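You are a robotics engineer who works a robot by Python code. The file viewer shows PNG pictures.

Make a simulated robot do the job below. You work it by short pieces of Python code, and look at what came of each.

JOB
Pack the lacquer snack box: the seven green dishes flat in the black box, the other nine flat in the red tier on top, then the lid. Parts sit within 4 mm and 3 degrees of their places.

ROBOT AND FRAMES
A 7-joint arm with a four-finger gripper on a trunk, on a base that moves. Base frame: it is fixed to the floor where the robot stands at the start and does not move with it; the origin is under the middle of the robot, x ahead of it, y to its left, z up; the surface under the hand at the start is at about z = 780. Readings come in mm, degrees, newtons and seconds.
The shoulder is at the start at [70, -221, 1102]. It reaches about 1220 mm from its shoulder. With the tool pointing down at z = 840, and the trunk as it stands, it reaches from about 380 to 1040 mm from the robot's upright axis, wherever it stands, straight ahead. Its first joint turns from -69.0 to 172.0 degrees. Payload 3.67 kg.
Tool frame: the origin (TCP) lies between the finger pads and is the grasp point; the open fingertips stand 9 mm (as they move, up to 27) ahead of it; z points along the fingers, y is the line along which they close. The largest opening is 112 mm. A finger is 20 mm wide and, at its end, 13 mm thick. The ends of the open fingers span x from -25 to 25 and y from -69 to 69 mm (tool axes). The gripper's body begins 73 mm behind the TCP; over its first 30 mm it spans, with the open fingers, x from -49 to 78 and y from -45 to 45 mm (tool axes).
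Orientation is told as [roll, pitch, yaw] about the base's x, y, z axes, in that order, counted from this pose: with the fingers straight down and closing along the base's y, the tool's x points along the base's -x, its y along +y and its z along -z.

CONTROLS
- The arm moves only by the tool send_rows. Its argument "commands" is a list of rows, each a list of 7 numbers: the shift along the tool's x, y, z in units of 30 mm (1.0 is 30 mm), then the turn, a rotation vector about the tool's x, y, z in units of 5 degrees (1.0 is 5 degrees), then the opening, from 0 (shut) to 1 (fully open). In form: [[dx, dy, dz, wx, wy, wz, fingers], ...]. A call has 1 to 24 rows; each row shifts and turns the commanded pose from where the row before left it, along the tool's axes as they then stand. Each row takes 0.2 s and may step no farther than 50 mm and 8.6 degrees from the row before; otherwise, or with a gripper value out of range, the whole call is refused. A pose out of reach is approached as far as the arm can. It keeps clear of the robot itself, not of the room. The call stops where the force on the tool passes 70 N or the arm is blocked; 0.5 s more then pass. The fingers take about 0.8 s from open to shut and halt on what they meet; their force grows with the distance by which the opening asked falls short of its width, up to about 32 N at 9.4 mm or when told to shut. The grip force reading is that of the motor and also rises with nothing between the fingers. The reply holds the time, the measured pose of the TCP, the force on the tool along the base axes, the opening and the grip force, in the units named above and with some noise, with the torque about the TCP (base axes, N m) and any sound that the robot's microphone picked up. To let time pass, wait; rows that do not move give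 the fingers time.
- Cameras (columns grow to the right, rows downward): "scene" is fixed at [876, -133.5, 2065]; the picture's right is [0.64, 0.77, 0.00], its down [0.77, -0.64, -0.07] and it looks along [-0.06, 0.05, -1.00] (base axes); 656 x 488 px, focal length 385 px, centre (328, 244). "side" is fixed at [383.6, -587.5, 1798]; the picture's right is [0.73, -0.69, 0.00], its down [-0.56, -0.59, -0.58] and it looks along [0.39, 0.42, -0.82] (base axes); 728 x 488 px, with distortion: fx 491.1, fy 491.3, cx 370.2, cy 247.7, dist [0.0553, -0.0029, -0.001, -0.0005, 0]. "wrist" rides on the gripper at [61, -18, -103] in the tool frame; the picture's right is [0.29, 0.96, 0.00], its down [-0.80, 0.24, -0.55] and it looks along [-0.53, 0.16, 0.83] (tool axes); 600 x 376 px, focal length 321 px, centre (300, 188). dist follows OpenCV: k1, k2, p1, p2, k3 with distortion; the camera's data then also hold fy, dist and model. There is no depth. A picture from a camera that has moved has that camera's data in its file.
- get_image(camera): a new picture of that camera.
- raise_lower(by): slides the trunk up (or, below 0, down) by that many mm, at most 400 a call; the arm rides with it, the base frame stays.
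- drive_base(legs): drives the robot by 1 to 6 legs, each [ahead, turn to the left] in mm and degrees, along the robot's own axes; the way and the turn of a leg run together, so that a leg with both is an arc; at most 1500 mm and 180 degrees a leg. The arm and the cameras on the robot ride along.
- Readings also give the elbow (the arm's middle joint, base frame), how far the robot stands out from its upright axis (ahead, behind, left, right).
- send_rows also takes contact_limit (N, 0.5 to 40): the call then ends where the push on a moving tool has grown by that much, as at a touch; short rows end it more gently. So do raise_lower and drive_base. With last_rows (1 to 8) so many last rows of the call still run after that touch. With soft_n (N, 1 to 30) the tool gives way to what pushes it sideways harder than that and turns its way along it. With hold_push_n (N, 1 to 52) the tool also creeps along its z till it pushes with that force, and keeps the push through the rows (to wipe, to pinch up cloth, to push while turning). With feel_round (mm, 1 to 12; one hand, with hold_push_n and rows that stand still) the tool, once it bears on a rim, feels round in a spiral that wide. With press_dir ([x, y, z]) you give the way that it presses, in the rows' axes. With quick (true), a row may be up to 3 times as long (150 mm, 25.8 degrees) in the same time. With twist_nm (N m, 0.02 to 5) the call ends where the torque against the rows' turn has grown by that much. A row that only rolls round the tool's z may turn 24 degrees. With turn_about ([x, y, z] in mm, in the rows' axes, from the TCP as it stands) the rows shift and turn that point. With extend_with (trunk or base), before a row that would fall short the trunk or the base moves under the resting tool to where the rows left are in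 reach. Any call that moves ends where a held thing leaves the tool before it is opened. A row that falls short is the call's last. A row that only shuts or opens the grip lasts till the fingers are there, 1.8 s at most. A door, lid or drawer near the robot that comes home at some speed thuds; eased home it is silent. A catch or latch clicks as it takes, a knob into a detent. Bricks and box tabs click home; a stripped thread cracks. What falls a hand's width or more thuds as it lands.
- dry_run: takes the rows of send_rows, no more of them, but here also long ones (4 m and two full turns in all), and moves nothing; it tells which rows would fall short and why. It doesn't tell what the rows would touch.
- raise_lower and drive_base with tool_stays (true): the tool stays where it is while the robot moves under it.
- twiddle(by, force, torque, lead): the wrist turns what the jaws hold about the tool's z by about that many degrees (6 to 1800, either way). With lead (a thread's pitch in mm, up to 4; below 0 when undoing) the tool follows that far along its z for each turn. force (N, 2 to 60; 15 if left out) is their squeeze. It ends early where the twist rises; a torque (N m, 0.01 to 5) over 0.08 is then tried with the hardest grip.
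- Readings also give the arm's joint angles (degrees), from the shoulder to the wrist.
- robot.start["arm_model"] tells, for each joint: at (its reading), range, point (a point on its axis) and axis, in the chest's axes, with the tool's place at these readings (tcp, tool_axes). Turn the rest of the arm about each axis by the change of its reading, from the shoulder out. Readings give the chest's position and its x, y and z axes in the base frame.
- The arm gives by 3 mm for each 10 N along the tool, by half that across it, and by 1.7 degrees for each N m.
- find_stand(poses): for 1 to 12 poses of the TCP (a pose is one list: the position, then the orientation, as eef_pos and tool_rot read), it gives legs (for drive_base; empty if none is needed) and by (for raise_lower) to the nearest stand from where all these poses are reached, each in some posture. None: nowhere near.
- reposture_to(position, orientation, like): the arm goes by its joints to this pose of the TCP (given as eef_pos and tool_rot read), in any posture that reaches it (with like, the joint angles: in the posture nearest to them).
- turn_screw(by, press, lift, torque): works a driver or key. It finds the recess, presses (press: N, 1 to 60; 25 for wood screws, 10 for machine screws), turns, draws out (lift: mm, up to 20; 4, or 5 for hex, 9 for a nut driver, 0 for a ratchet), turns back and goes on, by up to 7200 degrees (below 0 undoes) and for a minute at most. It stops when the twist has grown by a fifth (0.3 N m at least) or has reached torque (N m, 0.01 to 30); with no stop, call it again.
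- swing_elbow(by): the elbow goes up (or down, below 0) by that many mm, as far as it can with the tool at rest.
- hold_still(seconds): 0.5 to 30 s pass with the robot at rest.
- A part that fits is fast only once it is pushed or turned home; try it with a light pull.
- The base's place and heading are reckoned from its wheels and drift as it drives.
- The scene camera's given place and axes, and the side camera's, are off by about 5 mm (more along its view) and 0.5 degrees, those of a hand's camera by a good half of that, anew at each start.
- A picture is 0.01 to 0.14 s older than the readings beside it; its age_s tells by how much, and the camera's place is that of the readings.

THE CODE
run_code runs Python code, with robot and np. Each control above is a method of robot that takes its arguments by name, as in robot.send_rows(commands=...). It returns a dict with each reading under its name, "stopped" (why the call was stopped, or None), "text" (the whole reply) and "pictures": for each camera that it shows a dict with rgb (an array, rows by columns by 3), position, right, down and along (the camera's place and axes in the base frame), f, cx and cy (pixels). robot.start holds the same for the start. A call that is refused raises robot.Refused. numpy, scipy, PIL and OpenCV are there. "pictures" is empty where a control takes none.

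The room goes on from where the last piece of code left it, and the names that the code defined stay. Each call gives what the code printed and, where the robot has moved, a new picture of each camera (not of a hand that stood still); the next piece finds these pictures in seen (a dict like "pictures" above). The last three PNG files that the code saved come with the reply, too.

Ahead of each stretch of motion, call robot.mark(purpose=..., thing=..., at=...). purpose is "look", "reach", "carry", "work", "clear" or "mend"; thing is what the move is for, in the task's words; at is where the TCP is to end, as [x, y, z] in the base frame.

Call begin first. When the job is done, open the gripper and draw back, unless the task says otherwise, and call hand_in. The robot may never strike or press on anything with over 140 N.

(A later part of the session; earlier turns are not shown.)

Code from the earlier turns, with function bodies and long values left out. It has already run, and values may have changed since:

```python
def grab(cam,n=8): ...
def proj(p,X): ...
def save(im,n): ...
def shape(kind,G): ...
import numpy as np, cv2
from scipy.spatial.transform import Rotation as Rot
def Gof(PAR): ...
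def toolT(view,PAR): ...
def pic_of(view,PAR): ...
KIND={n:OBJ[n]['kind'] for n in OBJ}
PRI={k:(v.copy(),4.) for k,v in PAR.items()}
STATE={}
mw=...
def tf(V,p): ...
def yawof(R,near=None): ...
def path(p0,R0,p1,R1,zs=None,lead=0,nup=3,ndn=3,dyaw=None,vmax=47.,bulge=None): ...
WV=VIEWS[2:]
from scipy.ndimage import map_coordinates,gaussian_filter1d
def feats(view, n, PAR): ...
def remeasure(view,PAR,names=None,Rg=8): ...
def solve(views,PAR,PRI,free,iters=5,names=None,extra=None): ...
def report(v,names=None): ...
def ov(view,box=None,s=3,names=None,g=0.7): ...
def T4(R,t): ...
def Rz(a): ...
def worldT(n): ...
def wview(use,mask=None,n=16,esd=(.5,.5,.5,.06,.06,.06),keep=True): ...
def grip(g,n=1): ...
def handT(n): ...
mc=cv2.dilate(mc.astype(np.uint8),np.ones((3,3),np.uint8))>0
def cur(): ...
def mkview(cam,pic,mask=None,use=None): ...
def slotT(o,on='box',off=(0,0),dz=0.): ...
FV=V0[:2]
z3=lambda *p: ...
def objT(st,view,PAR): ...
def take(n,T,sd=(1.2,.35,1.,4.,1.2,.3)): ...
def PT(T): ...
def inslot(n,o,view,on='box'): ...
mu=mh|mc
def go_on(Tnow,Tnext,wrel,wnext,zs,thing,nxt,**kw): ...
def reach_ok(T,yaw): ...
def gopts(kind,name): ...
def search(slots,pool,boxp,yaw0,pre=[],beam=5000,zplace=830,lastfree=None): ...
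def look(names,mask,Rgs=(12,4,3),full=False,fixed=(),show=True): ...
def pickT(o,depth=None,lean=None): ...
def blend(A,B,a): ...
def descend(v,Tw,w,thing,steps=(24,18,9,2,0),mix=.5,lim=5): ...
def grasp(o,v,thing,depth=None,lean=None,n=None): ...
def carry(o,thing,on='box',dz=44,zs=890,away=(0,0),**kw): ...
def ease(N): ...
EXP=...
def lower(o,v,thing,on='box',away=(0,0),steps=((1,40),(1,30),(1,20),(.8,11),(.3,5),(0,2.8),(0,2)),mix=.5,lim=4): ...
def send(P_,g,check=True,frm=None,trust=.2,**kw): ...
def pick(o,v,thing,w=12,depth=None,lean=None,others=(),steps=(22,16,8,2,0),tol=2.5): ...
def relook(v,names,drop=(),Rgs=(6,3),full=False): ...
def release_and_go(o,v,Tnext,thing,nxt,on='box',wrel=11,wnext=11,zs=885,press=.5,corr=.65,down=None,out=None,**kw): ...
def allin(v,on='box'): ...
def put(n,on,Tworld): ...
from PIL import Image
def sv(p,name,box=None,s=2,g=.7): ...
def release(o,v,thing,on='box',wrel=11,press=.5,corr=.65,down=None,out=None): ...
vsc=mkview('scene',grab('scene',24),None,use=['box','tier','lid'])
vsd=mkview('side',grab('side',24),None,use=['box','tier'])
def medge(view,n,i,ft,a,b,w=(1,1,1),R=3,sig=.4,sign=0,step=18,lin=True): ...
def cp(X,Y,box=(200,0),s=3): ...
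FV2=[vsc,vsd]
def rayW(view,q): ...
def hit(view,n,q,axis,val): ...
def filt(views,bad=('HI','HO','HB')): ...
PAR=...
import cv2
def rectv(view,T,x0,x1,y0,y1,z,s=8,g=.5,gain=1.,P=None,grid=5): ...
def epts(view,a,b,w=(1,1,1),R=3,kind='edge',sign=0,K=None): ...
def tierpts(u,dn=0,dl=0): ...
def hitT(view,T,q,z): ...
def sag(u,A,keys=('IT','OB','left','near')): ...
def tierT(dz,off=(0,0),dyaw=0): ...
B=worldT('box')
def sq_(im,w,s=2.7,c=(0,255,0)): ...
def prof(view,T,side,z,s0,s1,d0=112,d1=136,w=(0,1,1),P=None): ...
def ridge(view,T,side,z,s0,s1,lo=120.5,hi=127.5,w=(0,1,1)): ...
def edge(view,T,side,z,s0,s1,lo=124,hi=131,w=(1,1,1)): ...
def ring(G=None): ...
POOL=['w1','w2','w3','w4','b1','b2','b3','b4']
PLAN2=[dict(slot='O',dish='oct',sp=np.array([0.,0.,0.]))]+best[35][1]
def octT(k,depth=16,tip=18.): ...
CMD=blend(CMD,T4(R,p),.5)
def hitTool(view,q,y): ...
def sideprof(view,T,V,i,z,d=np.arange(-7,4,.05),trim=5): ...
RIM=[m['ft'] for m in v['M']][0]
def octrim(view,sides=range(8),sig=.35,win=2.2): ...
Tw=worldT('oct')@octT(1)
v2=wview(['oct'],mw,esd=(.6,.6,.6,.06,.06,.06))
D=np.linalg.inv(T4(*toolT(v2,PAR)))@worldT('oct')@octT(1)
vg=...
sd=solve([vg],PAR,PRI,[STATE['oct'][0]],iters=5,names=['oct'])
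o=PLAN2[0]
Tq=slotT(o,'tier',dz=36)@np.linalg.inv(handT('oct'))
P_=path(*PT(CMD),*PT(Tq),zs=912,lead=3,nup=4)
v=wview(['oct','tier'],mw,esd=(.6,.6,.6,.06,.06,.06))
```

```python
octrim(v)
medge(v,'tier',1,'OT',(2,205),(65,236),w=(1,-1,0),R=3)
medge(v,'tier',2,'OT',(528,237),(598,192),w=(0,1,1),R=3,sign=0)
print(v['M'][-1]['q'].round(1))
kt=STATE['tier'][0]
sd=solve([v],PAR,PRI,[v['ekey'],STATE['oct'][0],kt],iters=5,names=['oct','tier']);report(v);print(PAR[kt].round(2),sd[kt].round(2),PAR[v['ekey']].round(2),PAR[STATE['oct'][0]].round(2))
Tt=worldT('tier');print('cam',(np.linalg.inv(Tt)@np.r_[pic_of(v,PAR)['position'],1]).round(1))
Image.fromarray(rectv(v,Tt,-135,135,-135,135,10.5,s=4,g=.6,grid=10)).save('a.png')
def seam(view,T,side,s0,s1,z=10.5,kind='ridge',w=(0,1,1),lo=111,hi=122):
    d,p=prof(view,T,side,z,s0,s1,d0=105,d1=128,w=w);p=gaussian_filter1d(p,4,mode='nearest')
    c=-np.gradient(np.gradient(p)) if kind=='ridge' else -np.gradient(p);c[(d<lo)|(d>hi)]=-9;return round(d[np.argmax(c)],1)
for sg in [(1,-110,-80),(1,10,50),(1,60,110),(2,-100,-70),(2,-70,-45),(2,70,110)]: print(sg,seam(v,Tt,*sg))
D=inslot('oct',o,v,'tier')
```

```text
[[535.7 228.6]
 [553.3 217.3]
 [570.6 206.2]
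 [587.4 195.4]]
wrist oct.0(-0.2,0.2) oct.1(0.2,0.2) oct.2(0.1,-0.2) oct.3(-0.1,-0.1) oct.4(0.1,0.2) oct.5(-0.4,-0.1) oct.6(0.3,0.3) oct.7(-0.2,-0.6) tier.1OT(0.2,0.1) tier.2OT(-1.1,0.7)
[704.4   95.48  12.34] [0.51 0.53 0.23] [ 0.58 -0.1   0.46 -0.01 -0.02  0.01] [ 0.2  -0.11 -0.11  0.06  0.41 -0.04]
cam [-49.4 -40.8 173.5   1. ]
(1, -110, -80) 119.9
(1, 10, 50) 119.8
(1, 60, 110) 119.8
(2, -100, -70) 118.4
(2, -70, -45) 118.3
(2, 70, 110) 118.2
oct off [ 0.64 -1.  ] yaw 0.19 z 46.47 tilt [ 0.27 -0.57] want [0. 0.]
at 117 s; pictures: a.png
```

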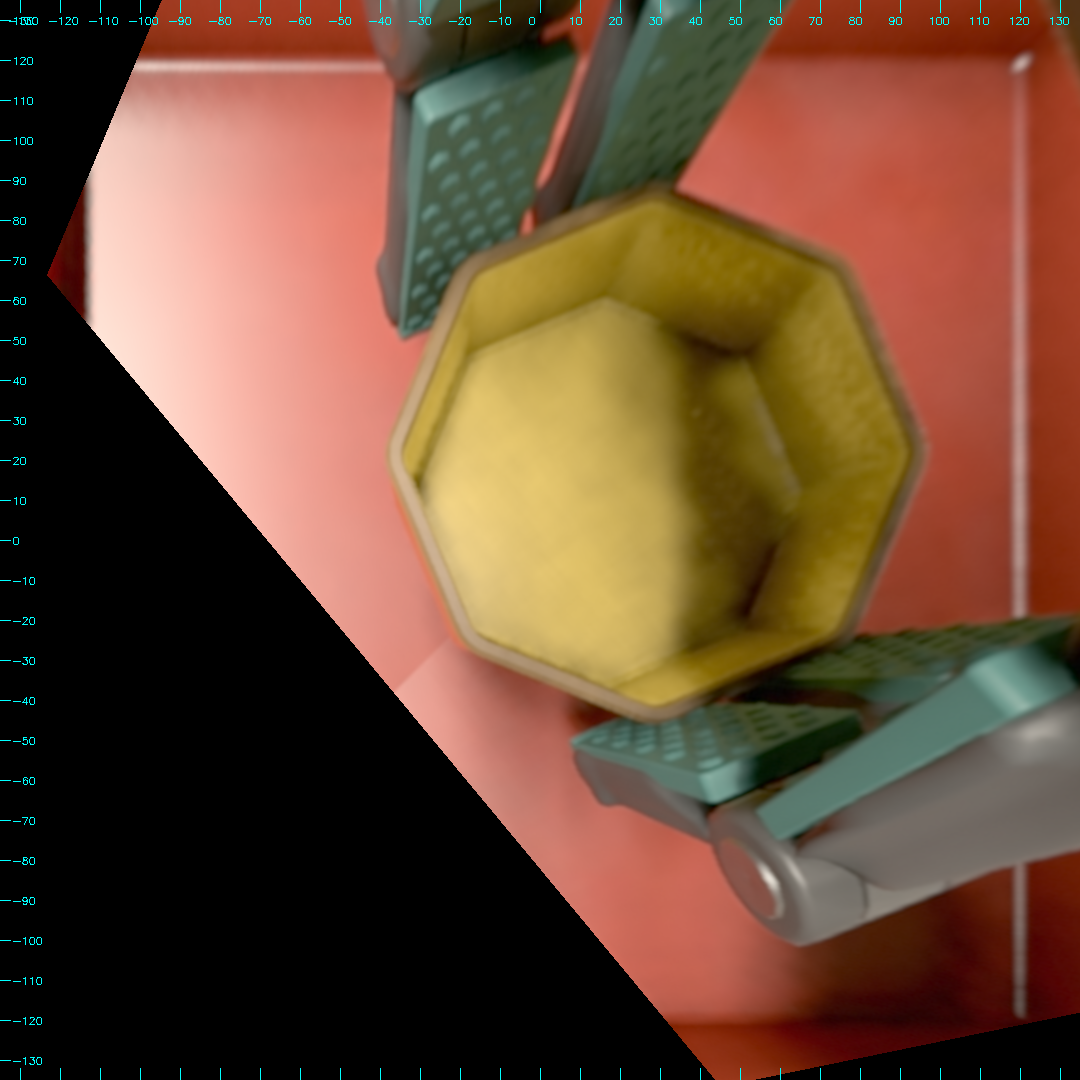

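```python
PAR[kt][:]=[705.05,95.45,12.42];PRI[kt]=(PAR[kt].copy(),np.array([.45,.4,.15]))
v['M']=[m for m in v['M'] if m['n']!='tier'];PAR[v['ekey']][:]=[.1,-.1,.2,0,0,0]
inslot('oct',o,v,'tier')
r=lower(o,v,'yellow octagon dish',on='tier',steps=((0,27),(0,17),(0,9),(0,4),(0,2.5),(0,1.5),(0,.5),(0,-.5),(0,-1.5),(0,-2.5),(0,-3.5)),mix=.6,lim=3)
v=wview(['oct','tier'],mw,esd=(.6,.6,.6,.06,.06,.06));octrim(v)
sd=solve([v],PAR,PRI,[STATE['oct'][0]],iters=5,names=['oct']);report(v);D=inslot('oct',o,v,'tier')
Tt=worldT('tier')
for sg in [(1,-110,-80),(1,10,50),(1,60,110),(2,-100,-70),(2,-70,-45)]: print(sg,seam(v,Tt,*sg))
save(ov(v,s=2,names=['oct','tier']),'a.png')
```

```text
oct off [-0.47 -0.73] yaw 0.1 z 46.2 tilt [ 0.29 -0.55] want [0. 0.]
t 119.6 stop stopped in row 7: the force on the tool changed by as much as was asked; the commanded pose now lies on the row's line, as far along as the tool got eef [705.0, 95.6, 857.4] [-0.1, -0.4, 35.1] | via cam [703.7  95.5 857.9] [ 0.04 -0.43 34.99] | F [0.3, -0.2, 0.2] T [-0.01, 0.03, 0.0] w 80.0 g 32.3 J [139.3, 10.4, 30.9, 127.3, -57.5, -32.5, 49.3]
   STOPPED
   err [-0.6 -0.2  1.5] [ 0.21 -0.25  0.14] elbow uv [ 588. -309.] 1470.8
wrist oct.0(-0.0,0.2) oct.1(0.1,0.1) oct.2(0.1,-0.1) oct.3(-0.2,-0.1) oct.4(0.1,0.2) oct.5(-0.3,-0.2) oct.6(0.3,0.3) oct.7(-0.2,-0.6)
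oct off [-0.44  0.24] yaw 0.09 z 10.58 tilt [-0.01 -0.02] want [0. 0.]
(1, -110, -80) 117.1
(1, 10, 50) 117.2
(1, 60, 110) 111.1
(2, -100, -70) 117.8
(2, -70, -45) 117.6
at 120 s; pictures: scene, wrist, side, a.png
```

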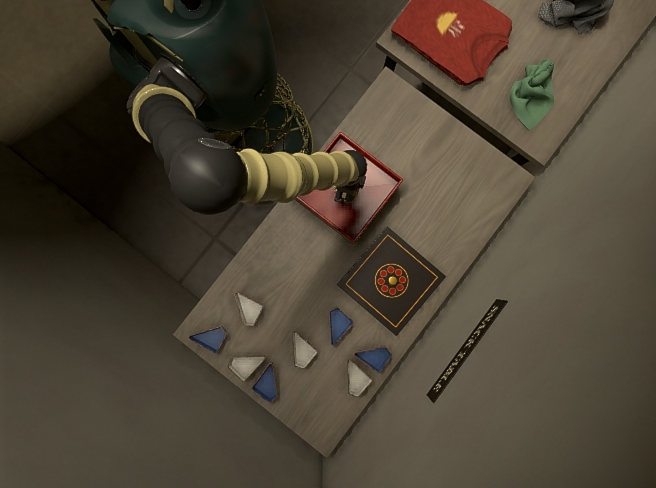

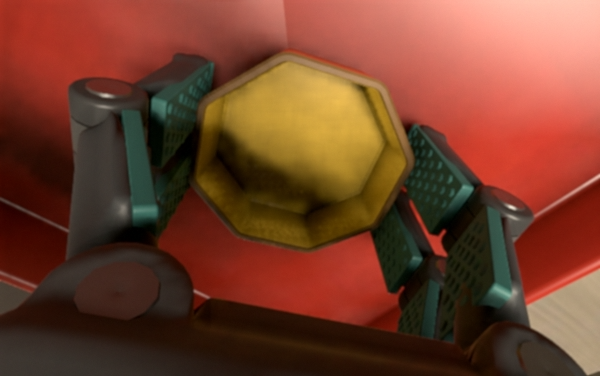

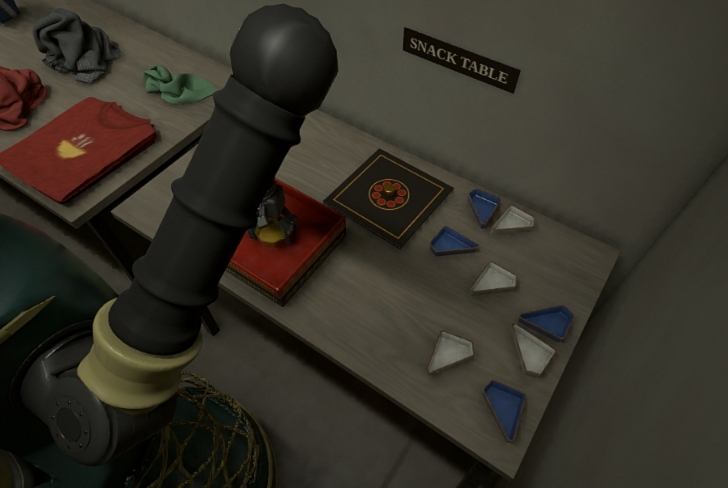

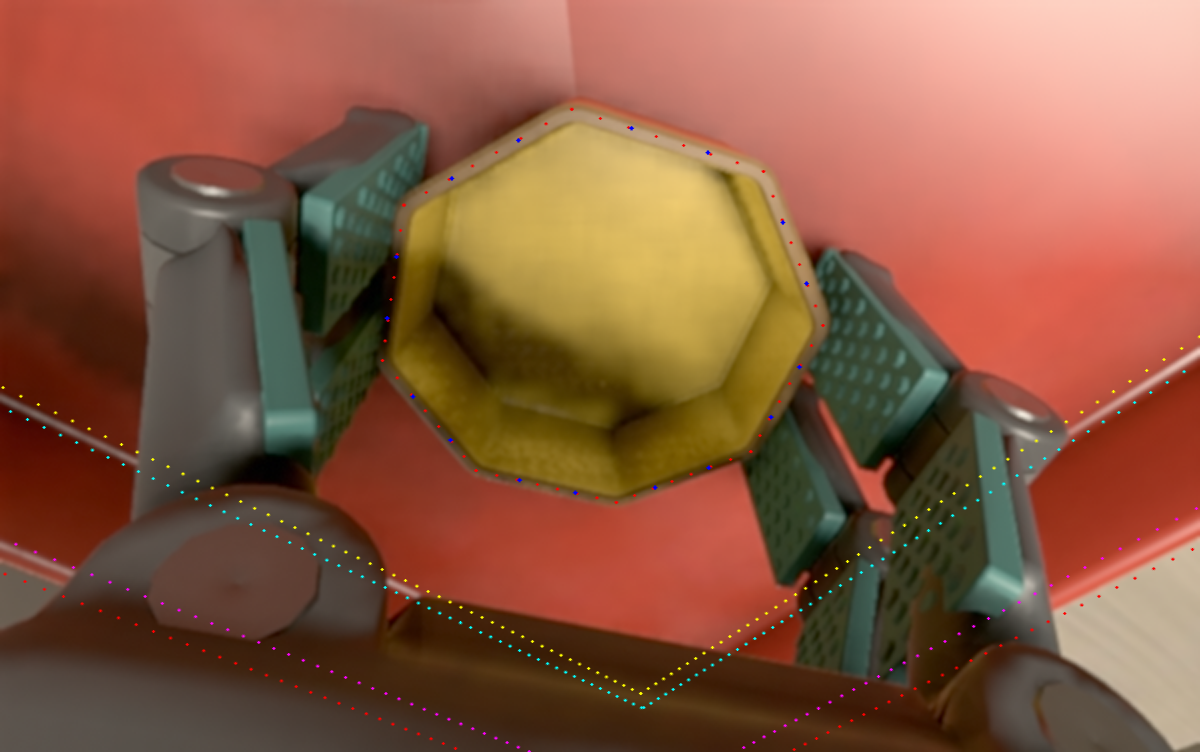

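```python
PAR['g_flr'][:]=10.9;PRI['g_flr']=(np.array([10.9]),.7)
p,R=cur();CMD=blend(CMD,T4(R,p),.7)
o1=PLAN2[1];print(o1)
r=release_and_go(o,v,pickT(o1),'yellow octagon dish','blue dish',on='tier',wrel=92,wnext=12,zs=912,corr=0,down=0,out=24,hover=30)
PAR[STATE['oct'][0]][:2]=worldT('tier')[:2,3]+[.1,.2];PRI[STATE['oct'][0]]=(PAR[STATE['oct'][0]].copy(),np.array([.6,.6,.3]))
o=o1
v=wview([o['dish'],'w3','w2'],mu,esd=(.6,.6,.6,.06,.06,.06));remeasure(v,PAR,Rg=12);report(v)
save(ov(v,s=2),'a.png')
```

```text
{'slot': 'B2', 'dish': 'b3', 'side': 0, 's': -10, 'flip': 1, 'sp': array([ -87.05777744,   43.78702471, -180.        ]), 'gp': array([1032.67796234, -474.40543779,  -30.41595594]), 'gq': array([620.97684121, 145.68827984, -32.53750017]), 'blk': set(), 'need': {'A1'}, 'pre': False}
shift [ 0. -0.] turn 0 down 0
t 120.9 stop None eef [705.6, 94.2, 882.5] [-0.1, -0.5, 35.1] | via cam [703.6  92.7 881.3] [ 0.03 -0.5  35.  ] | F [0.0, -0.7, 0.1] T [-0.02, -0.02, 0.03] w 92.4 g 0.0 J [141.2, 12.1, 32.0, 127.5, -55.4, -35.0, 47.4]
   err [ 0.2 -2.1  0.7] [ 0.1  -0.14  0.06] elbow uv [ 572. -322.] 1482.0
rows 19
t 125.2 stop None eef [1036.9, -471.7, 851.3] [-8.6, -0.2, -30.5] | via cam [1034.  -470.6  851.8] [ -8.54  -0.19 -30.56] | F [0.2, 1.0, 0.0] T [0.03, 0.0, 0.02] w 12.7 g 0.0 J [132.9, 42.1, 1.7, 78.9, -45.3, -57.7, 40.4]
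   err [-0.6 -2.   4.1] [-0.13 -0.14 -0.15] elbow uv [ 539. -584.] 1339.0
wrist b3.0(2.4,3.1) b3.1(0.2,0.4) b3.2(-2.4,-2.2) w3.0(-2.5) w3.1(0.5,-0.8) w2.0(0.4,0.4) w2.2(-2.0,-1.9) w2.3(-1.2,-1.0)
at 125 s; pictures: scene, wrist, side, a.png
```

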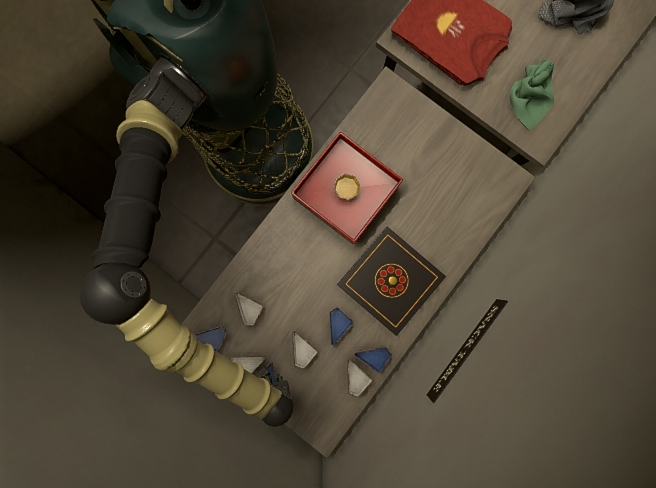

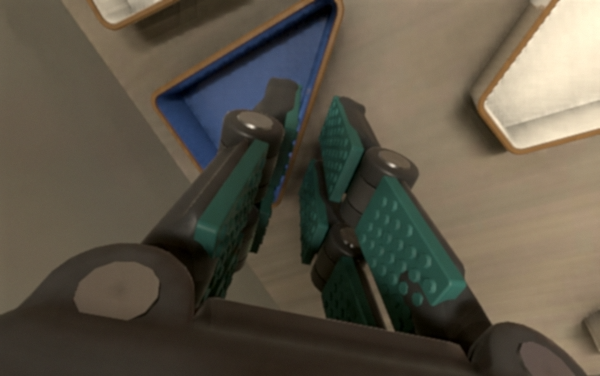

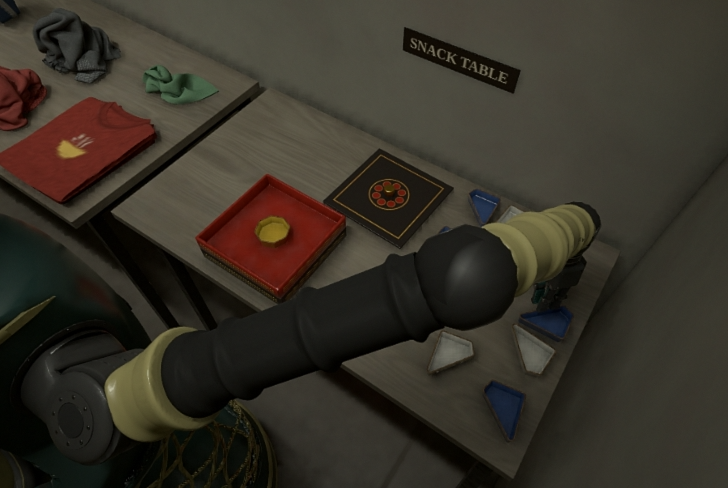

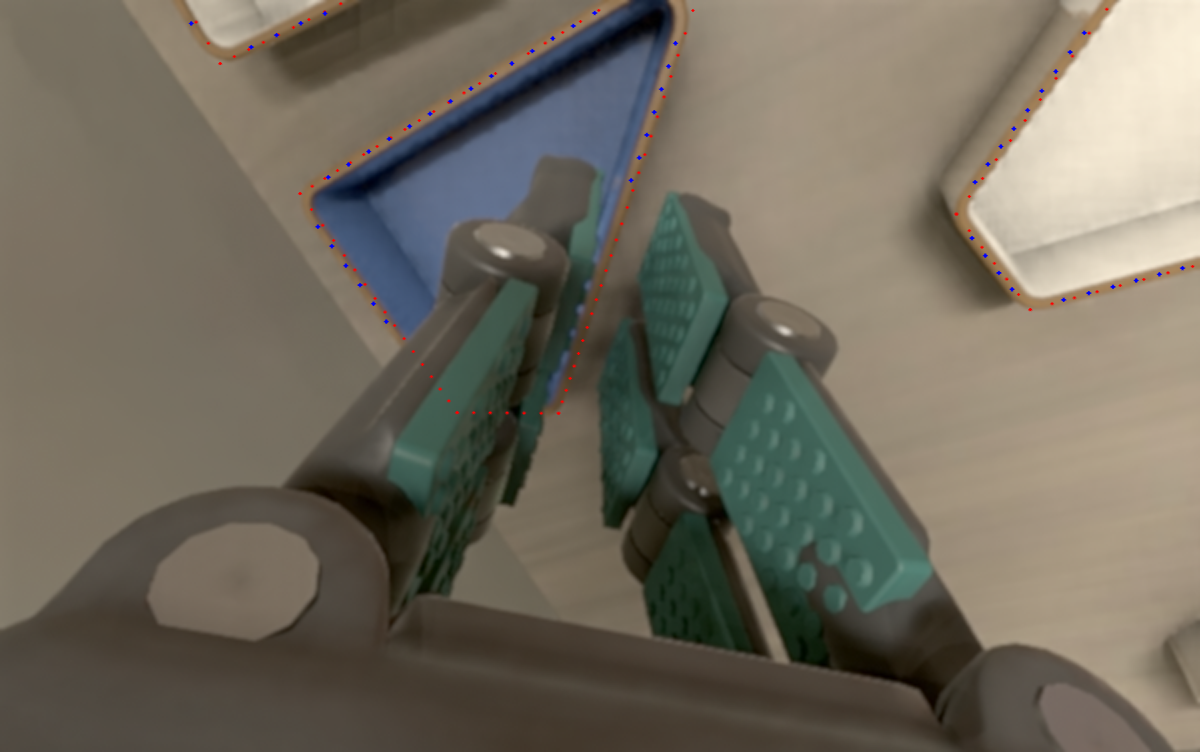

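```python
names=[o['dish'],'w3','w2']
for Rg in (4,3):
    sd=solve(FV+WV,PAR,PRI,[v['ekey']]+[STATE[n][0] for n in names],iters=5,names=names);remeasure(v,PAR,Rg=Rg)
sd=solve(FV+WV,PAR,PRI,[v['ekey'],'g_L2','g_c2']+[STATE[n][0] for n in POOL],iters=5,names=POOL)
report(v);print(PAR[v['ekey']].round(2),PAR['g_L2'],PAR['g_c2'],sd['g_L2'],sd['g_c2'],{n:PAR[STATE[n][0]].round(2) for n in names})
hs=mkview('scene',grab('scene',24),None,use=['tier','box']);hd=mkview('side',grab('side',24),None,use=['tier','box'])
G=Gof(PAR);zt=37.8+G['Hr']
SEG2=[(s_,a_,a_+75) for s_ in range(4) for a_ in(-112,-37,37)]
print([(sg[0],round(ridge(hs,B,sg[0],zt-.3,*sg[1:])-ridge(vsc,B,sg[0],G['Hb']-.3,*sg[1:]),1)) for sg in SEG2])
print([(sg[0],round(edge(hd,B,sg[0],zt-1.2,*sg[1:],w=(0,1,1))-edge(vsd,B,sg[0],G['Hb']-1.2,*sg[1:]),1)) for sg in SEG2 if sg[0] in(1,2)])
sv(hd['pic'],'a.png',box=(185,165,360,315),s=7,g=.55)
Image.fromarray(np.hstack([sq_(rectv(u,B,-145,145,-145,145,zt-1.5,s=2.7,g=.55,grid=20,gain=1.3),127.7) for u in (hs,hd)])).save('b.png')
```

```text
wrist b3.0(-0.0,1.6) b3.1(0.5,0.0) b3.2(0.1,-0.0) w3.0(-0.1) w3.1(0.1,0.0) w2.0(0.0,-0.0) w2.2(0.3,-0.0) w2.3(0.0,0.2)
[-0.15  0.85  0.11  0.    0.   -0.01] [241.60753018] [0.855455] [0.62515198] [0.11270061] {'b3': array([1023.52, -501.66, -165.2 ]), 'w3': array([ 935.06, -517.25,    6.63]), 'w2': array([1015.8 , -348.26,   99.72])}
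[(0, np.float64(-0.1)), (0, np.float64(0.6)), (0, np.float64(0.8)), (1, np.float64(-0.5)), (1, np.float64(-0.2)), (1, np.float64(0.1)), (2, np.float64(-0.4)), (2, np.float64(-0.7)), (2, np.float64(-1.0)), (3, np.float64(0.2)), (3, np.float64(-0.2)), (3, np.float64(-0.5))]
[(1, np.float64(-3.6)), (1, np.float64(-0.9)), (1, np.float64(-0.5)), (2, np.float64(-0.9)), (2, np.float64(-1.2)), (2, np.float64(-1.5))]
at 125 s; pictures: a.png, b.png
```

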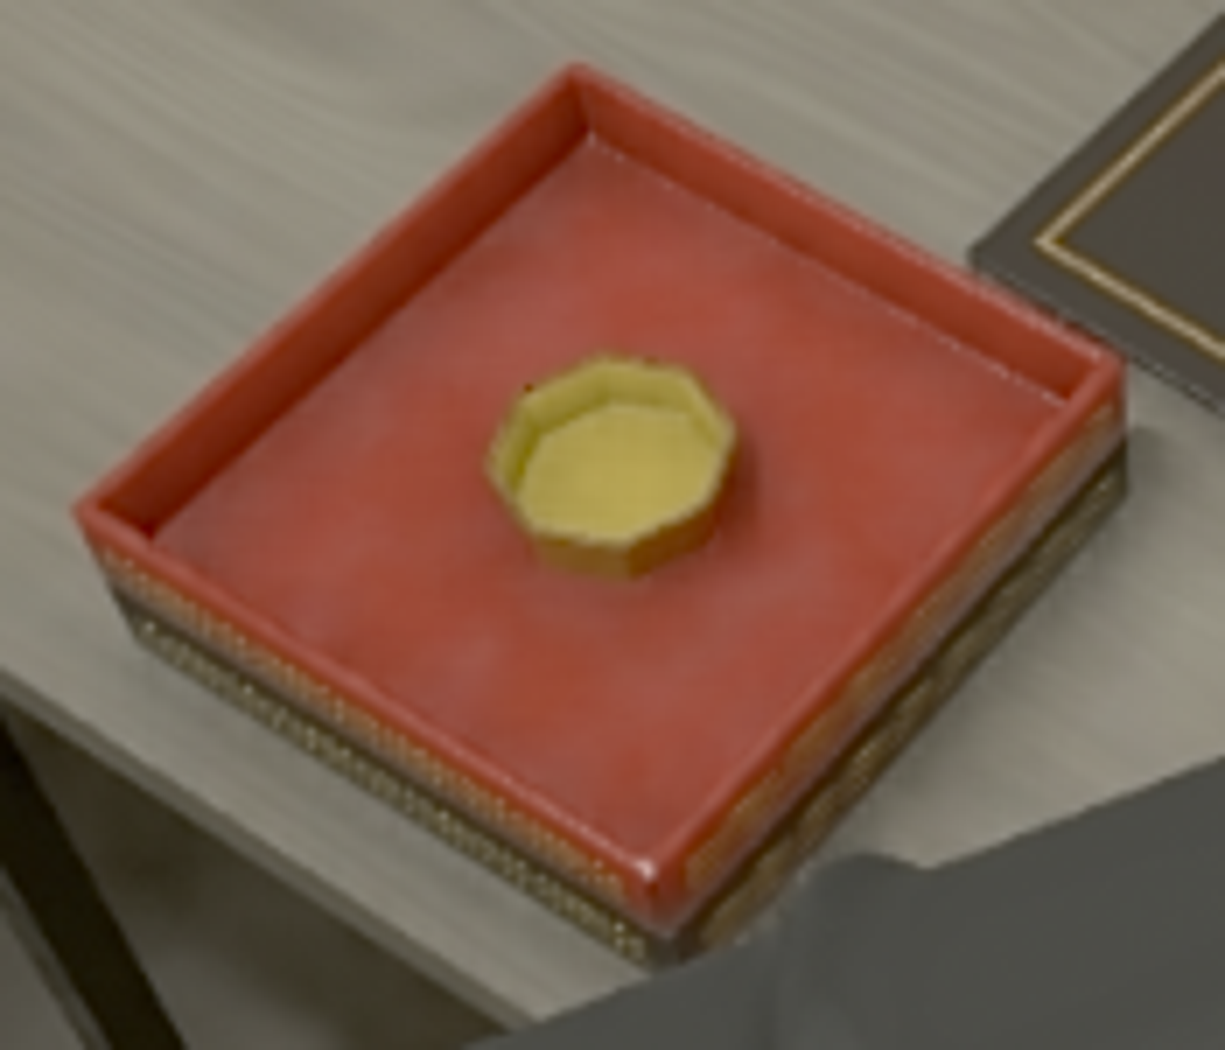

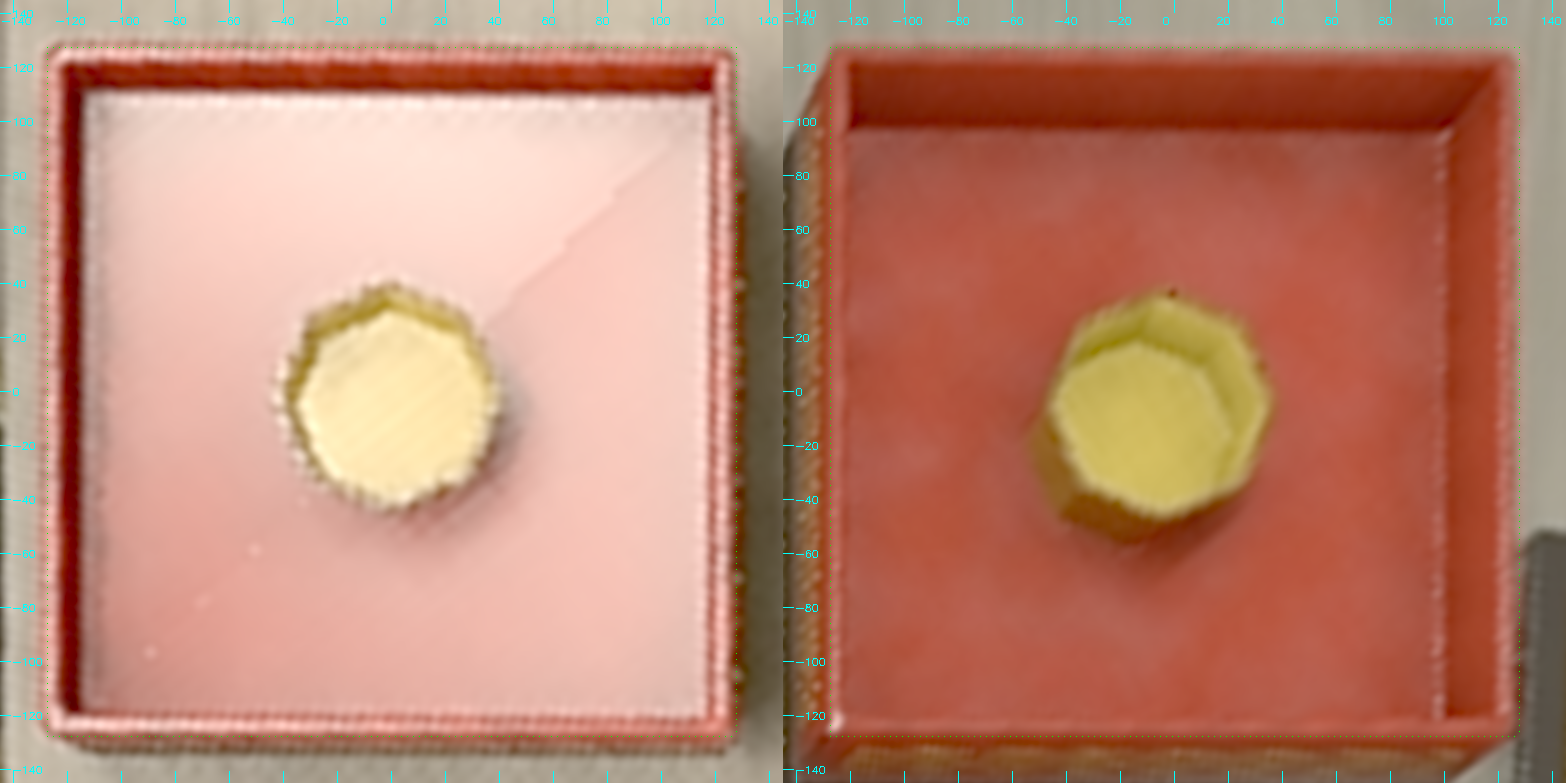

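```python
Tn_=B@T4(Rz(-.2),[-.25,-.4,0]);PAR[kt][:]=[Tn_[0,3],Tn_[1,3],PAR['box_0'][2]-.2];PRI[kt]=(PAR[kt].copy(),np.array([.4,.4,.12]))
RING=ring()
for oo in PLAN2[1:]: oo['sp']=RING[oo['slot']][1][0].copy()
print('mask sense',mc[370,300],mc[20,20],mc.dtype)
def hullmask(view,n):
    F_=feats(view,n,PAR);q=proj(pic_of(view,PAR),np.vstack([F_['rim'][0],F_['OB'][0]]));m=np.zeros((376,600),np.uint8)
    cv2.fillConvexPoly(m,cv2.convexHull(np.clip(q,-3000,3000).astype(np.int32)),1);return cv2.dilate(m,np.ones((13,13),np.uint8))>0
def octrim2(view,held=None,sig=.4,win=2.):
    G=Gof(PAR);V=shape('oct',G);To=T4(*objT(view['state']['oct'],view,PAR));z=G['H']-1.7;p_=pic_of(view,PAR)
    bad=view['mask']==mc[370,300]
    if held: bad=bad|hullmask(view,held)
    view['M']=[m for m in view.get('M',[]) if m['n']!='oct']
    for i in range(8):
        a,b=V[i],V[(i+1)%8];L=np.linalg.norm(b-a);e=(b-a)/L;n=np.array([e[1],-e[0]]);pts=[]
        for s0,s1 in((4,L/2),(L/2,L-4)):
            q=proj(p_,np.array([np.r_[a+e*s+n*d,z] for s in(s0,(s0+s1)/2,s1) for d in(-6,-1)])@To[:3,:3].T+To[:3,3])
            if (q<3).any() or (q[:,0]>596).any() or (q[:,1]>372).any() or bad[q[:,1].astype(int),q[:,0].astype(int)].any(): continue
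            d,p=sideprof(view,To,np.array([a+e*s0,a+e*s1]),0,z,d=np.arange(-8,4,.05),trim=0)
            gi=np.gradient(gaussian_filter1d(p[:,1]-p[:,2],4));j=np.argmin(np.where(np.abs(d+3.1)<win,gi,9))
            if abs(d[j]+3.1)>win-.15 or gi[j]>-.25: continue
            pts.append(np.r_[a+e*(s0+s1)/2+n*(d[j]+1.4),z])
        if pts: view['M'].append(dict(n='oct',i=i,ft=RIM,q=proj(p_,np.array(pts)@To[:3,:3].T+To[:3,3]),off=0,sig=sig*1.3,man=True))
def look2(o,mask=None,Rgs=(8,4,3),show=True):
    held=o['dish'] if STATE[o['dish']][1]=='hand2' else None
    names=[n for n in POOL if STATE[n][1] in('tier','hand2')]
    v=wview(names,mc if mask is None else mask,esd=(.7,.7,.6,.06,.06,.06))
    for Rg in Rgs:
        remeasure(v,PAR,Rg=Rg);octrim2(v,held)
        sd=solve(FV+WV,PAR,PRI,[v['ekey']]+[STATE[n][0] for n in names+['oct']],iters=5,names=names+['oct'])
    report(v);print('e',PAR[v['ekey']].round(2),'hand',PAR[STATE[held][0]].round(2) if held else '');allin(v,'tier')
    if show: save(ov(v,s=2,names=names+['oct','tier']),'a.png')
    return v
def awayof(o,side=1.,inw=.5):
    V=tf(shape(KIND[o['dish']],Gof(PAR)),o['sp']);i=o['side'];e=V[(i+1)%4]-V[i];e/=np.linalg.norm(e);n=np.array([e[1],-e[0]]);e1=V[2]-V[1];e1/=np.linalg.norm(e1);nw=np.array([e1[1],-e1[0]])
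    t=e1*np.sign(e1@n);return side*t-inw*nw
k=pick(o,v,'blue dish',w=12,others=('w2',))
if k:
    r=carry(o,'blue dish',on='tier',dz=42,zs=928,away=awayof(o));print(awayof(o))
    v=look2(o)
```

```text
mask sense True False bool
t 127.1 stop None eef [1034.4, -475.1, 819.0] [-8.5, -0.3, -30.5] | via cam [1033.9 -475.   820. ] [ -8.58  -0.28 -30.58] | F [-0.8, 0.0, -1.3] T [-0.02, 0.02, 0.0] w 12.7 g 0.0 J [130.2, 42.3, 1.7, 78.5, -45.1, -55.2, 40.2]
   err [-0.1 -2.2  3.7] [-0.27 -0.26 -0.45] elbow uv [ 549. -586.] 1325.4
wrist b3.0(-0.5,0.4) b3.1(0.5,0.2) b3.2(0.0,-0.2) w2.0(-0.0,0.0) w2.2(-0.1,-0.1) w2.3(0.0,0.5)
e [-0.21  1.   -0.28  0.04  0.   -0.02] {'b3': ([1023.54, -501.74, -165.33], [0.08, 0.1, 0.11]), 'w2': ([1015.77, -348.27, 99.73], [0.11, 0.1, 0.26])}
left over [0.27 0.79 1.38]
t 128.2 stop None eef [1034.1, -472.5, 818.4] [-8.6, -0.2, -30.2] | via cam [1032.2 -473.7  820.5] [ -8.47  -0.08 -30.26] | F [-0.3, 0.3, 0.0] T [0.0, 0.01, 0.0] w 3.2 g 29.1 J [130.2, 42.3, 1.7, 78.7, -45.2, -55.2, 40.0]
   > mean force: [-0.05, 0.11, 0.14]
Traceback (most recent call last):
  File "code99", line 39, in <module>
    r=carry(o,'blue dish',on='tier',dz=42,zs=928,away=awayof(o));print(awayof(o))
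  File "code40", line 10, in carry
    P_=path(*PT(CMD),*PT(Tq),zs=zs,lead=2,**kw);print('rows',len(P_))
  File "code14", line 27, in path
    raise ValueError('no path')
ValueError: no path
at 128 s; pictures: scene, wrist, side
```

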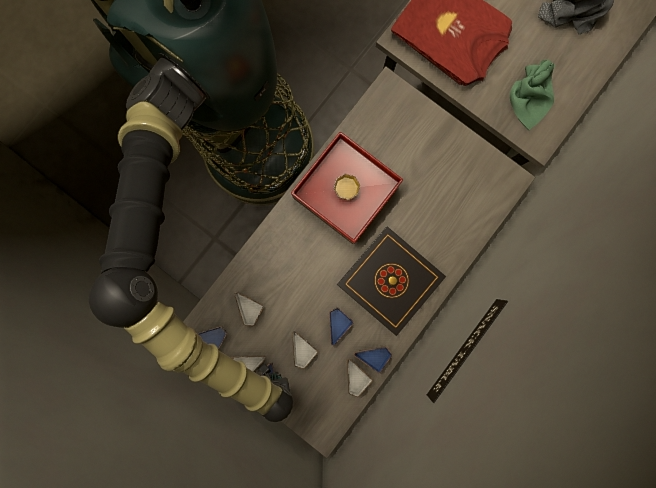

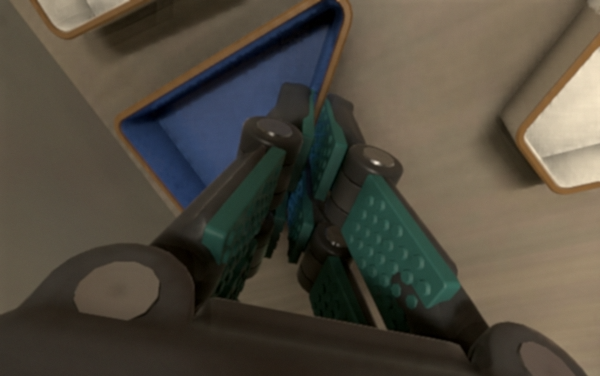

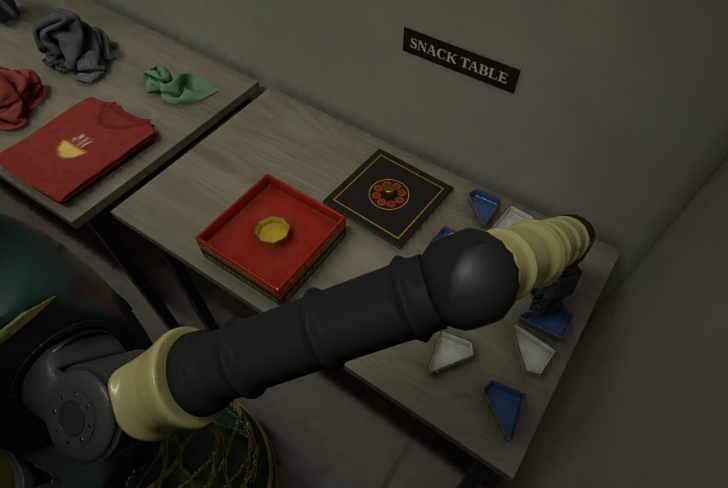

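```python
r=carry(o,'blue dish',on='tier',dz=42,zs=922,away=awayof(o),nup=5);print(awayof(o))
v=look2(o)
```

```text
rows 22
t 133.7 stop None eef [623.5, 147.0, 909.8] [-8.4, -0.1, -32.7] | via cam [622.  146.1 910.8] [ -8.38  -0.24 -32.64] | F [0.1, -0.1, -0.8] T [0.05, -0.07, 0.0] w 3.2 g 29.2 J [150.0, -4.4, 34.3, 127.1, -25.6, -36.6, 100.7]
   err [-0.9 -1.4  0.5] [-0.03 -0.27 -0.03] elbow uv [ 514. -175.] 1534.9
[0.5 1. ]
wrist b3.0(-0.3,1.6) b3.1(0.6,0.2) b3.2(-0.1,-0.1)
e [ 0.  0.  0. -0.  0.  0.] hand [-0.8   0.08  0.08  0.52  0.08 -0.06]
oct off [-0.03  0.62] yaw 0.12 z 10.9 tilt [-0.  0.] want [0. 0.]
b3 off [-0.03 -0.86] yaw 0.02 z 53.54 tilt [-0.4   0.18] want [0. 0.]
at 134 s; pictures: scene, wrist, side, a.png
```

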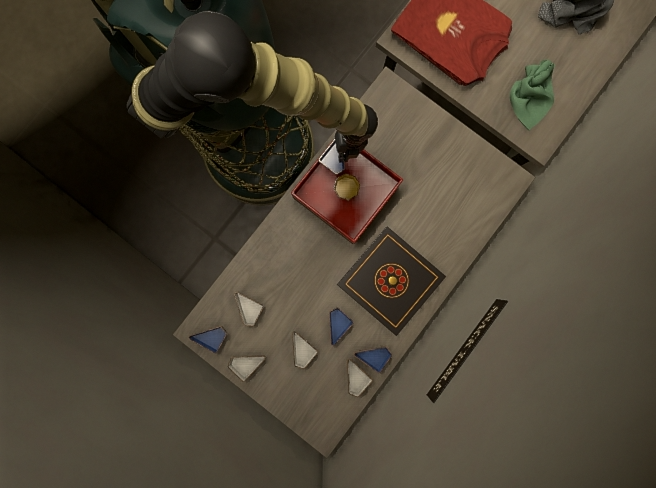

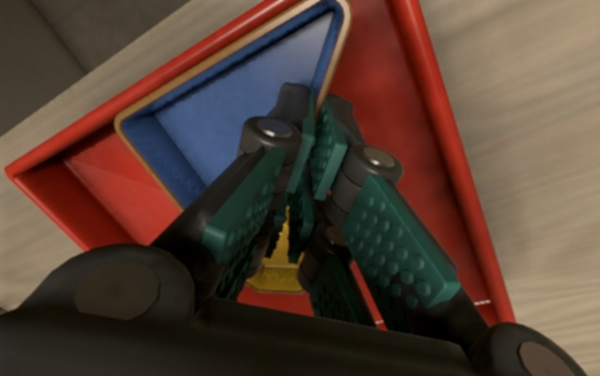

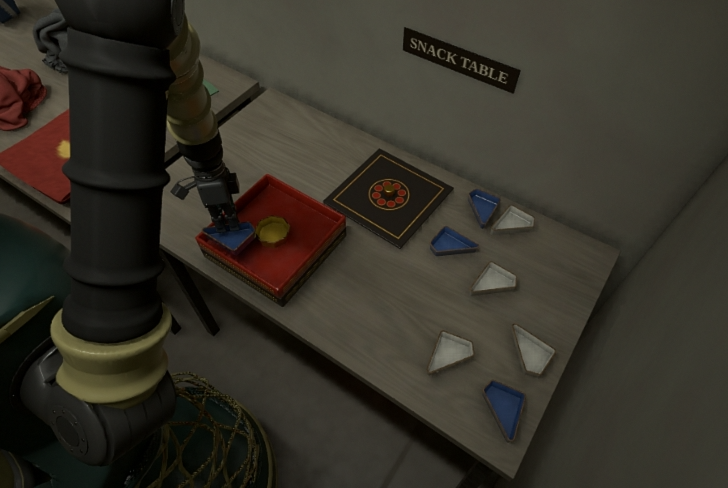

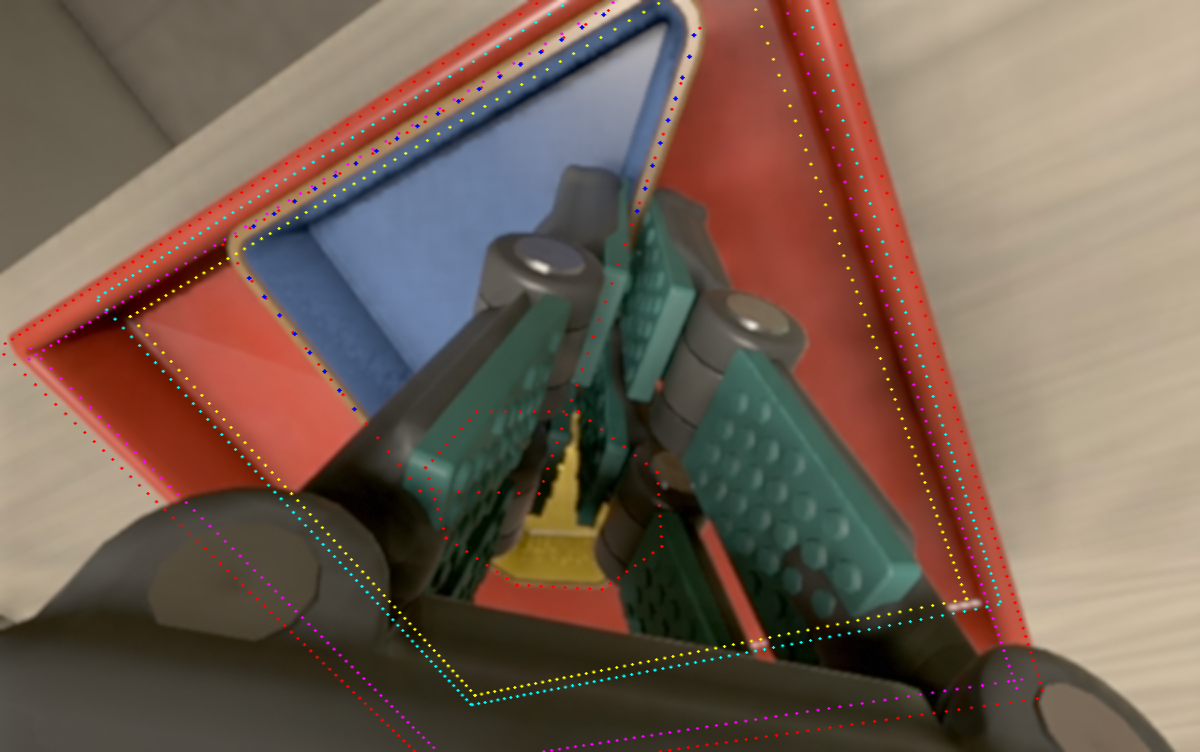

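```python
def tierOT(view,held=None,sig=.5,R=4.):
    G=Gof(PAR);Tt=T4(*objT(view['state']['tier'],view,PAR));p_=pic_of(view,PAR);C=(np.linalg.inv(Tt)@np.r_[p_['position'],1])[:3];w=G['W']/2;r=G['rb']
    bad=view['mask'].copy()
    if held: bad=bad|hullmask(view,held)
    im=view['pic']['rgb'];red=(im[...,0]-im[...,1]);view['M']=[m for m in view.get('M',[]) if m['n']!='tier']
    for i,(n,e) in enumerate([((0,-1),(1,0)),((1,0),(0,1)),((0,1),(-1,0)),((-1,0),(0,-1))]):
        n=np.array([*n,0.]);e=np.array([*e,0.])
        if C@n>w-8: continue
        c0=n*(w-r)+[0,0,G['Hr']-r];d=c0-C;d-=e*(d@e);d/=np.linalg.norm(d);m_=np.cross(d,e);m_*=np.sign(m_@(n+[0,0,1]));pts=[]
        for s in np.arange(-110,111,20):
            Pq=c0+m_*r+e*(s+np.arange(-8,8.1,.7))[:,None];Pw=Pq@Tt[:3,:3].T+Tt[:3,3]
            if ((Pw-p_['position'])@np.array(p_['along'])).min()<30: continue
            q=proj(p_,Pw);q2=proj(p_,Pw+Tt[:3,:3]@m_);t=q[-1]-q[0];t/=np.linalg.norm(t);nn=np.array([-t[1],t[0]]);nn*=np.sign(nn@(q2-q).mean(0))
            offs=np.arange(-R-2,R+2.01,.1);Q=q[:,None]+offs[None,:,None]*nn
            if Q.min()<1 or Q[...,0].max()>598 or Q[...,1].max()>374 or bad[Q[...,1].astype(int),Q[...,0].astype(int)].any(): continue
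            pr=map_coordinates(red,[Q[...,1]-.5,Q[...,0]-.5],order=1).mean(0);g=-np.gradient(gaussian_filter1d(pr,4,mode='nearest'));g[np.abs(offs)>R]=-9;j=np.argmax(g)
            if g[j]>.8 and abs(offs[j])<R-.2: pts.append(q.mean(0)+offs[j]*nn)
        if len(pts)>=1: view['M'].append(dict(n='tier',i=i,ft='OT',q=np.array(pts),off=0,sig=sig*np.sqrt((len(pts)+2)/2.5),man=True))
tierOT(v,'b3');report(v)
sd=solve(FV+WV,PAR,PRI,[v['ekey'],STATE['b3'][0],kt],iters=5,names=['b3','tier']);report(v);print(PAR[v['ekey']].round(2),PAR[kt].round(2));allin(v,'tier')
save(ov(v,s=2,names=['b3','oct','tier']),'a.png')
```

```text
wrist b3.0(-0.3,1.6) b3.1(0.6,0.2) b3.2(-0.1,-0.1) tier.0OT(3.5,3.5) tier.2OT(-2.0,-3.8) tier.3OT(-3.5,-2.6)
wrist b3.0(-0.3,1.6) b3.1(0.6,0.2) b3.2(-0.1,-0.1) tier.0OT(0.3,0.6) tier.2OT(0.3,-0.3) tier.3OT(-0.2,0.1)
[ 1.27 -0.85  0.92 -0.04 -0.01  0.01] [704.9   95.33  12.32]
oct off [0.31 0.26] yaw 0.18 z 10.9 tilt [-0.  0.] want [0. 0.]
b3 off [ 1.35 -2.45] yaw 0.09 z 54.48 tilt [-0.44  0.17] want [0. 0.]
at 134 s; pictures: a.png
```

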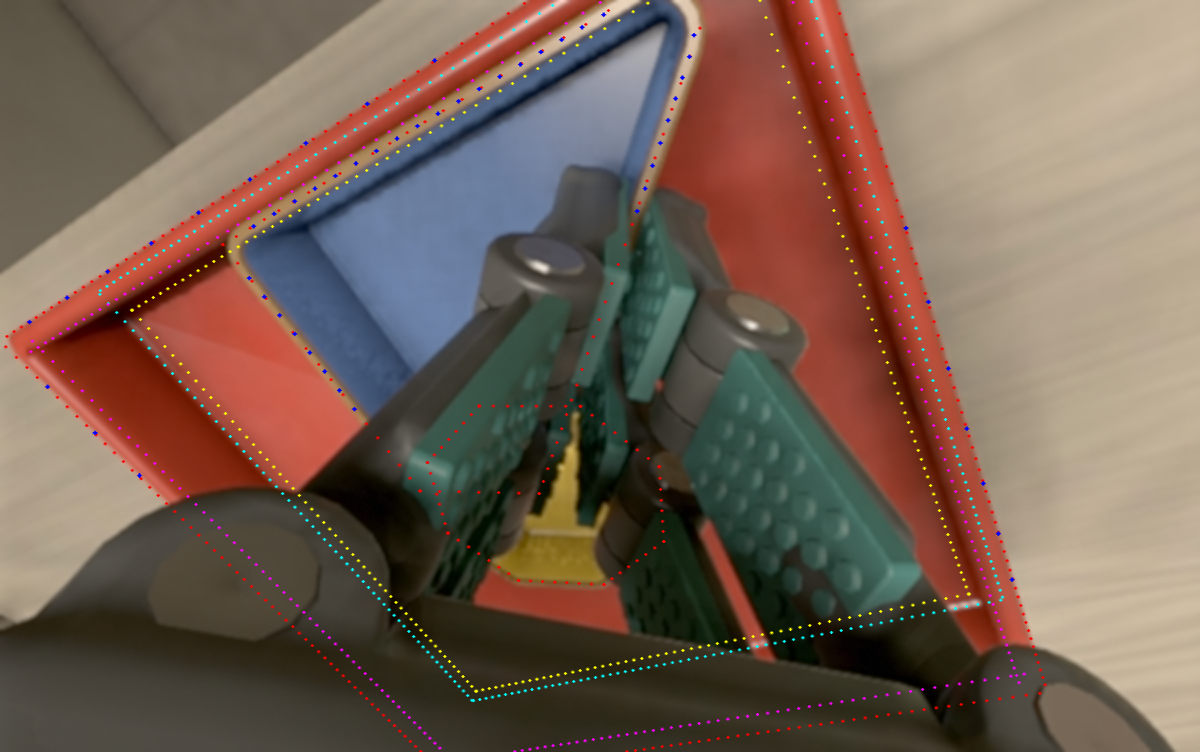

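```python
def look2(o,mask=None,Rgs=(8,4,3),show=True):
    held=o['dish'] if STATE[o['dish']][1]=='hand2' else None
    names=[n for n in POOL if STATE[n][1] in('tier','hand2')]
    v=wview(names,mc if mask is None else mask,esd=(.9,.9,.7,.06,.06,.06))
    for Rg in Rgs:
        remeasure(v,PAR,Rg=Rg);octrim2(v,held,win=2.5 if Rg>4 else 2);tierOT(v,held,R=max(Rg-1,3))
        sd=solve(FV+WV,PAR,PRI,[v['ekey']]+[STATE[n][0] for n in names+['oct','tier']],iters=5,names=names+['oct','tier'])
    report(v);print('e',PAR[v['ekey']].round(2),'hand',PAR[STATE[held][0]].round(2) if held else '','tier',PAR[kt].round(2));allin(v,'tier')
    if show: save(ov(v,s=2,names=names+['oct','tier']),'a.png')
    return v
ST2=((1,36),(1,27),(1,18),(.8,10),(.3,5),(0,2.8),(0,2))
r=lower(o,v,'blue dish',on='tier',away=awayof(o),steps=ST2,mix=.8)
take(o['dish'],handT(o['dish']),sd=(.3,.2,.3,.5,.3,.2))
v=look2(o)
```

```text
t 135.9 stop None eef [622.1, 148.9, 869.6] [-7.9, -0.1, -32.5] | via cam [620.  149.1 871.3] [ -7.88  -0.33 -32.67] | F [-0.4, 0.5, -1.0] T [0.04, 0.0, 0.02] w 3.2 g 28.8 J [147.1, -7.8, 32.4, 127.4, -26.1, -31.1, 101.3]
   err [-0.6 -0.1  1.6] [-0.1  -0.44  0.05] elbow uv [ 529. -147.] 1515.9
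wrist b3.0(-0.2,1.5) b3.1(1.3,0.2) b3.2(-0.2,0.2) tier.2OT(0.3,-0.4) tier.3OT(-0.1,0.1)
e [ 0.86 -1.15 -0.18 -0.   -0.    0.01] hand [-0.06  0.    0.09 -0.05  0.1   0.02] tier [704.88  95.37  12.3 ]
oct off [0.32 0.22] yaw 0.21 z 10.9 tilt [-0.  0.] want [0. 0.]
b3 off [-0.05  0.22] yaw 0.06 z 13.09 tilt [-0.   -0.21] want [0. 0.]
at 136 s; pictures: scene, wrist, side, a.png
```

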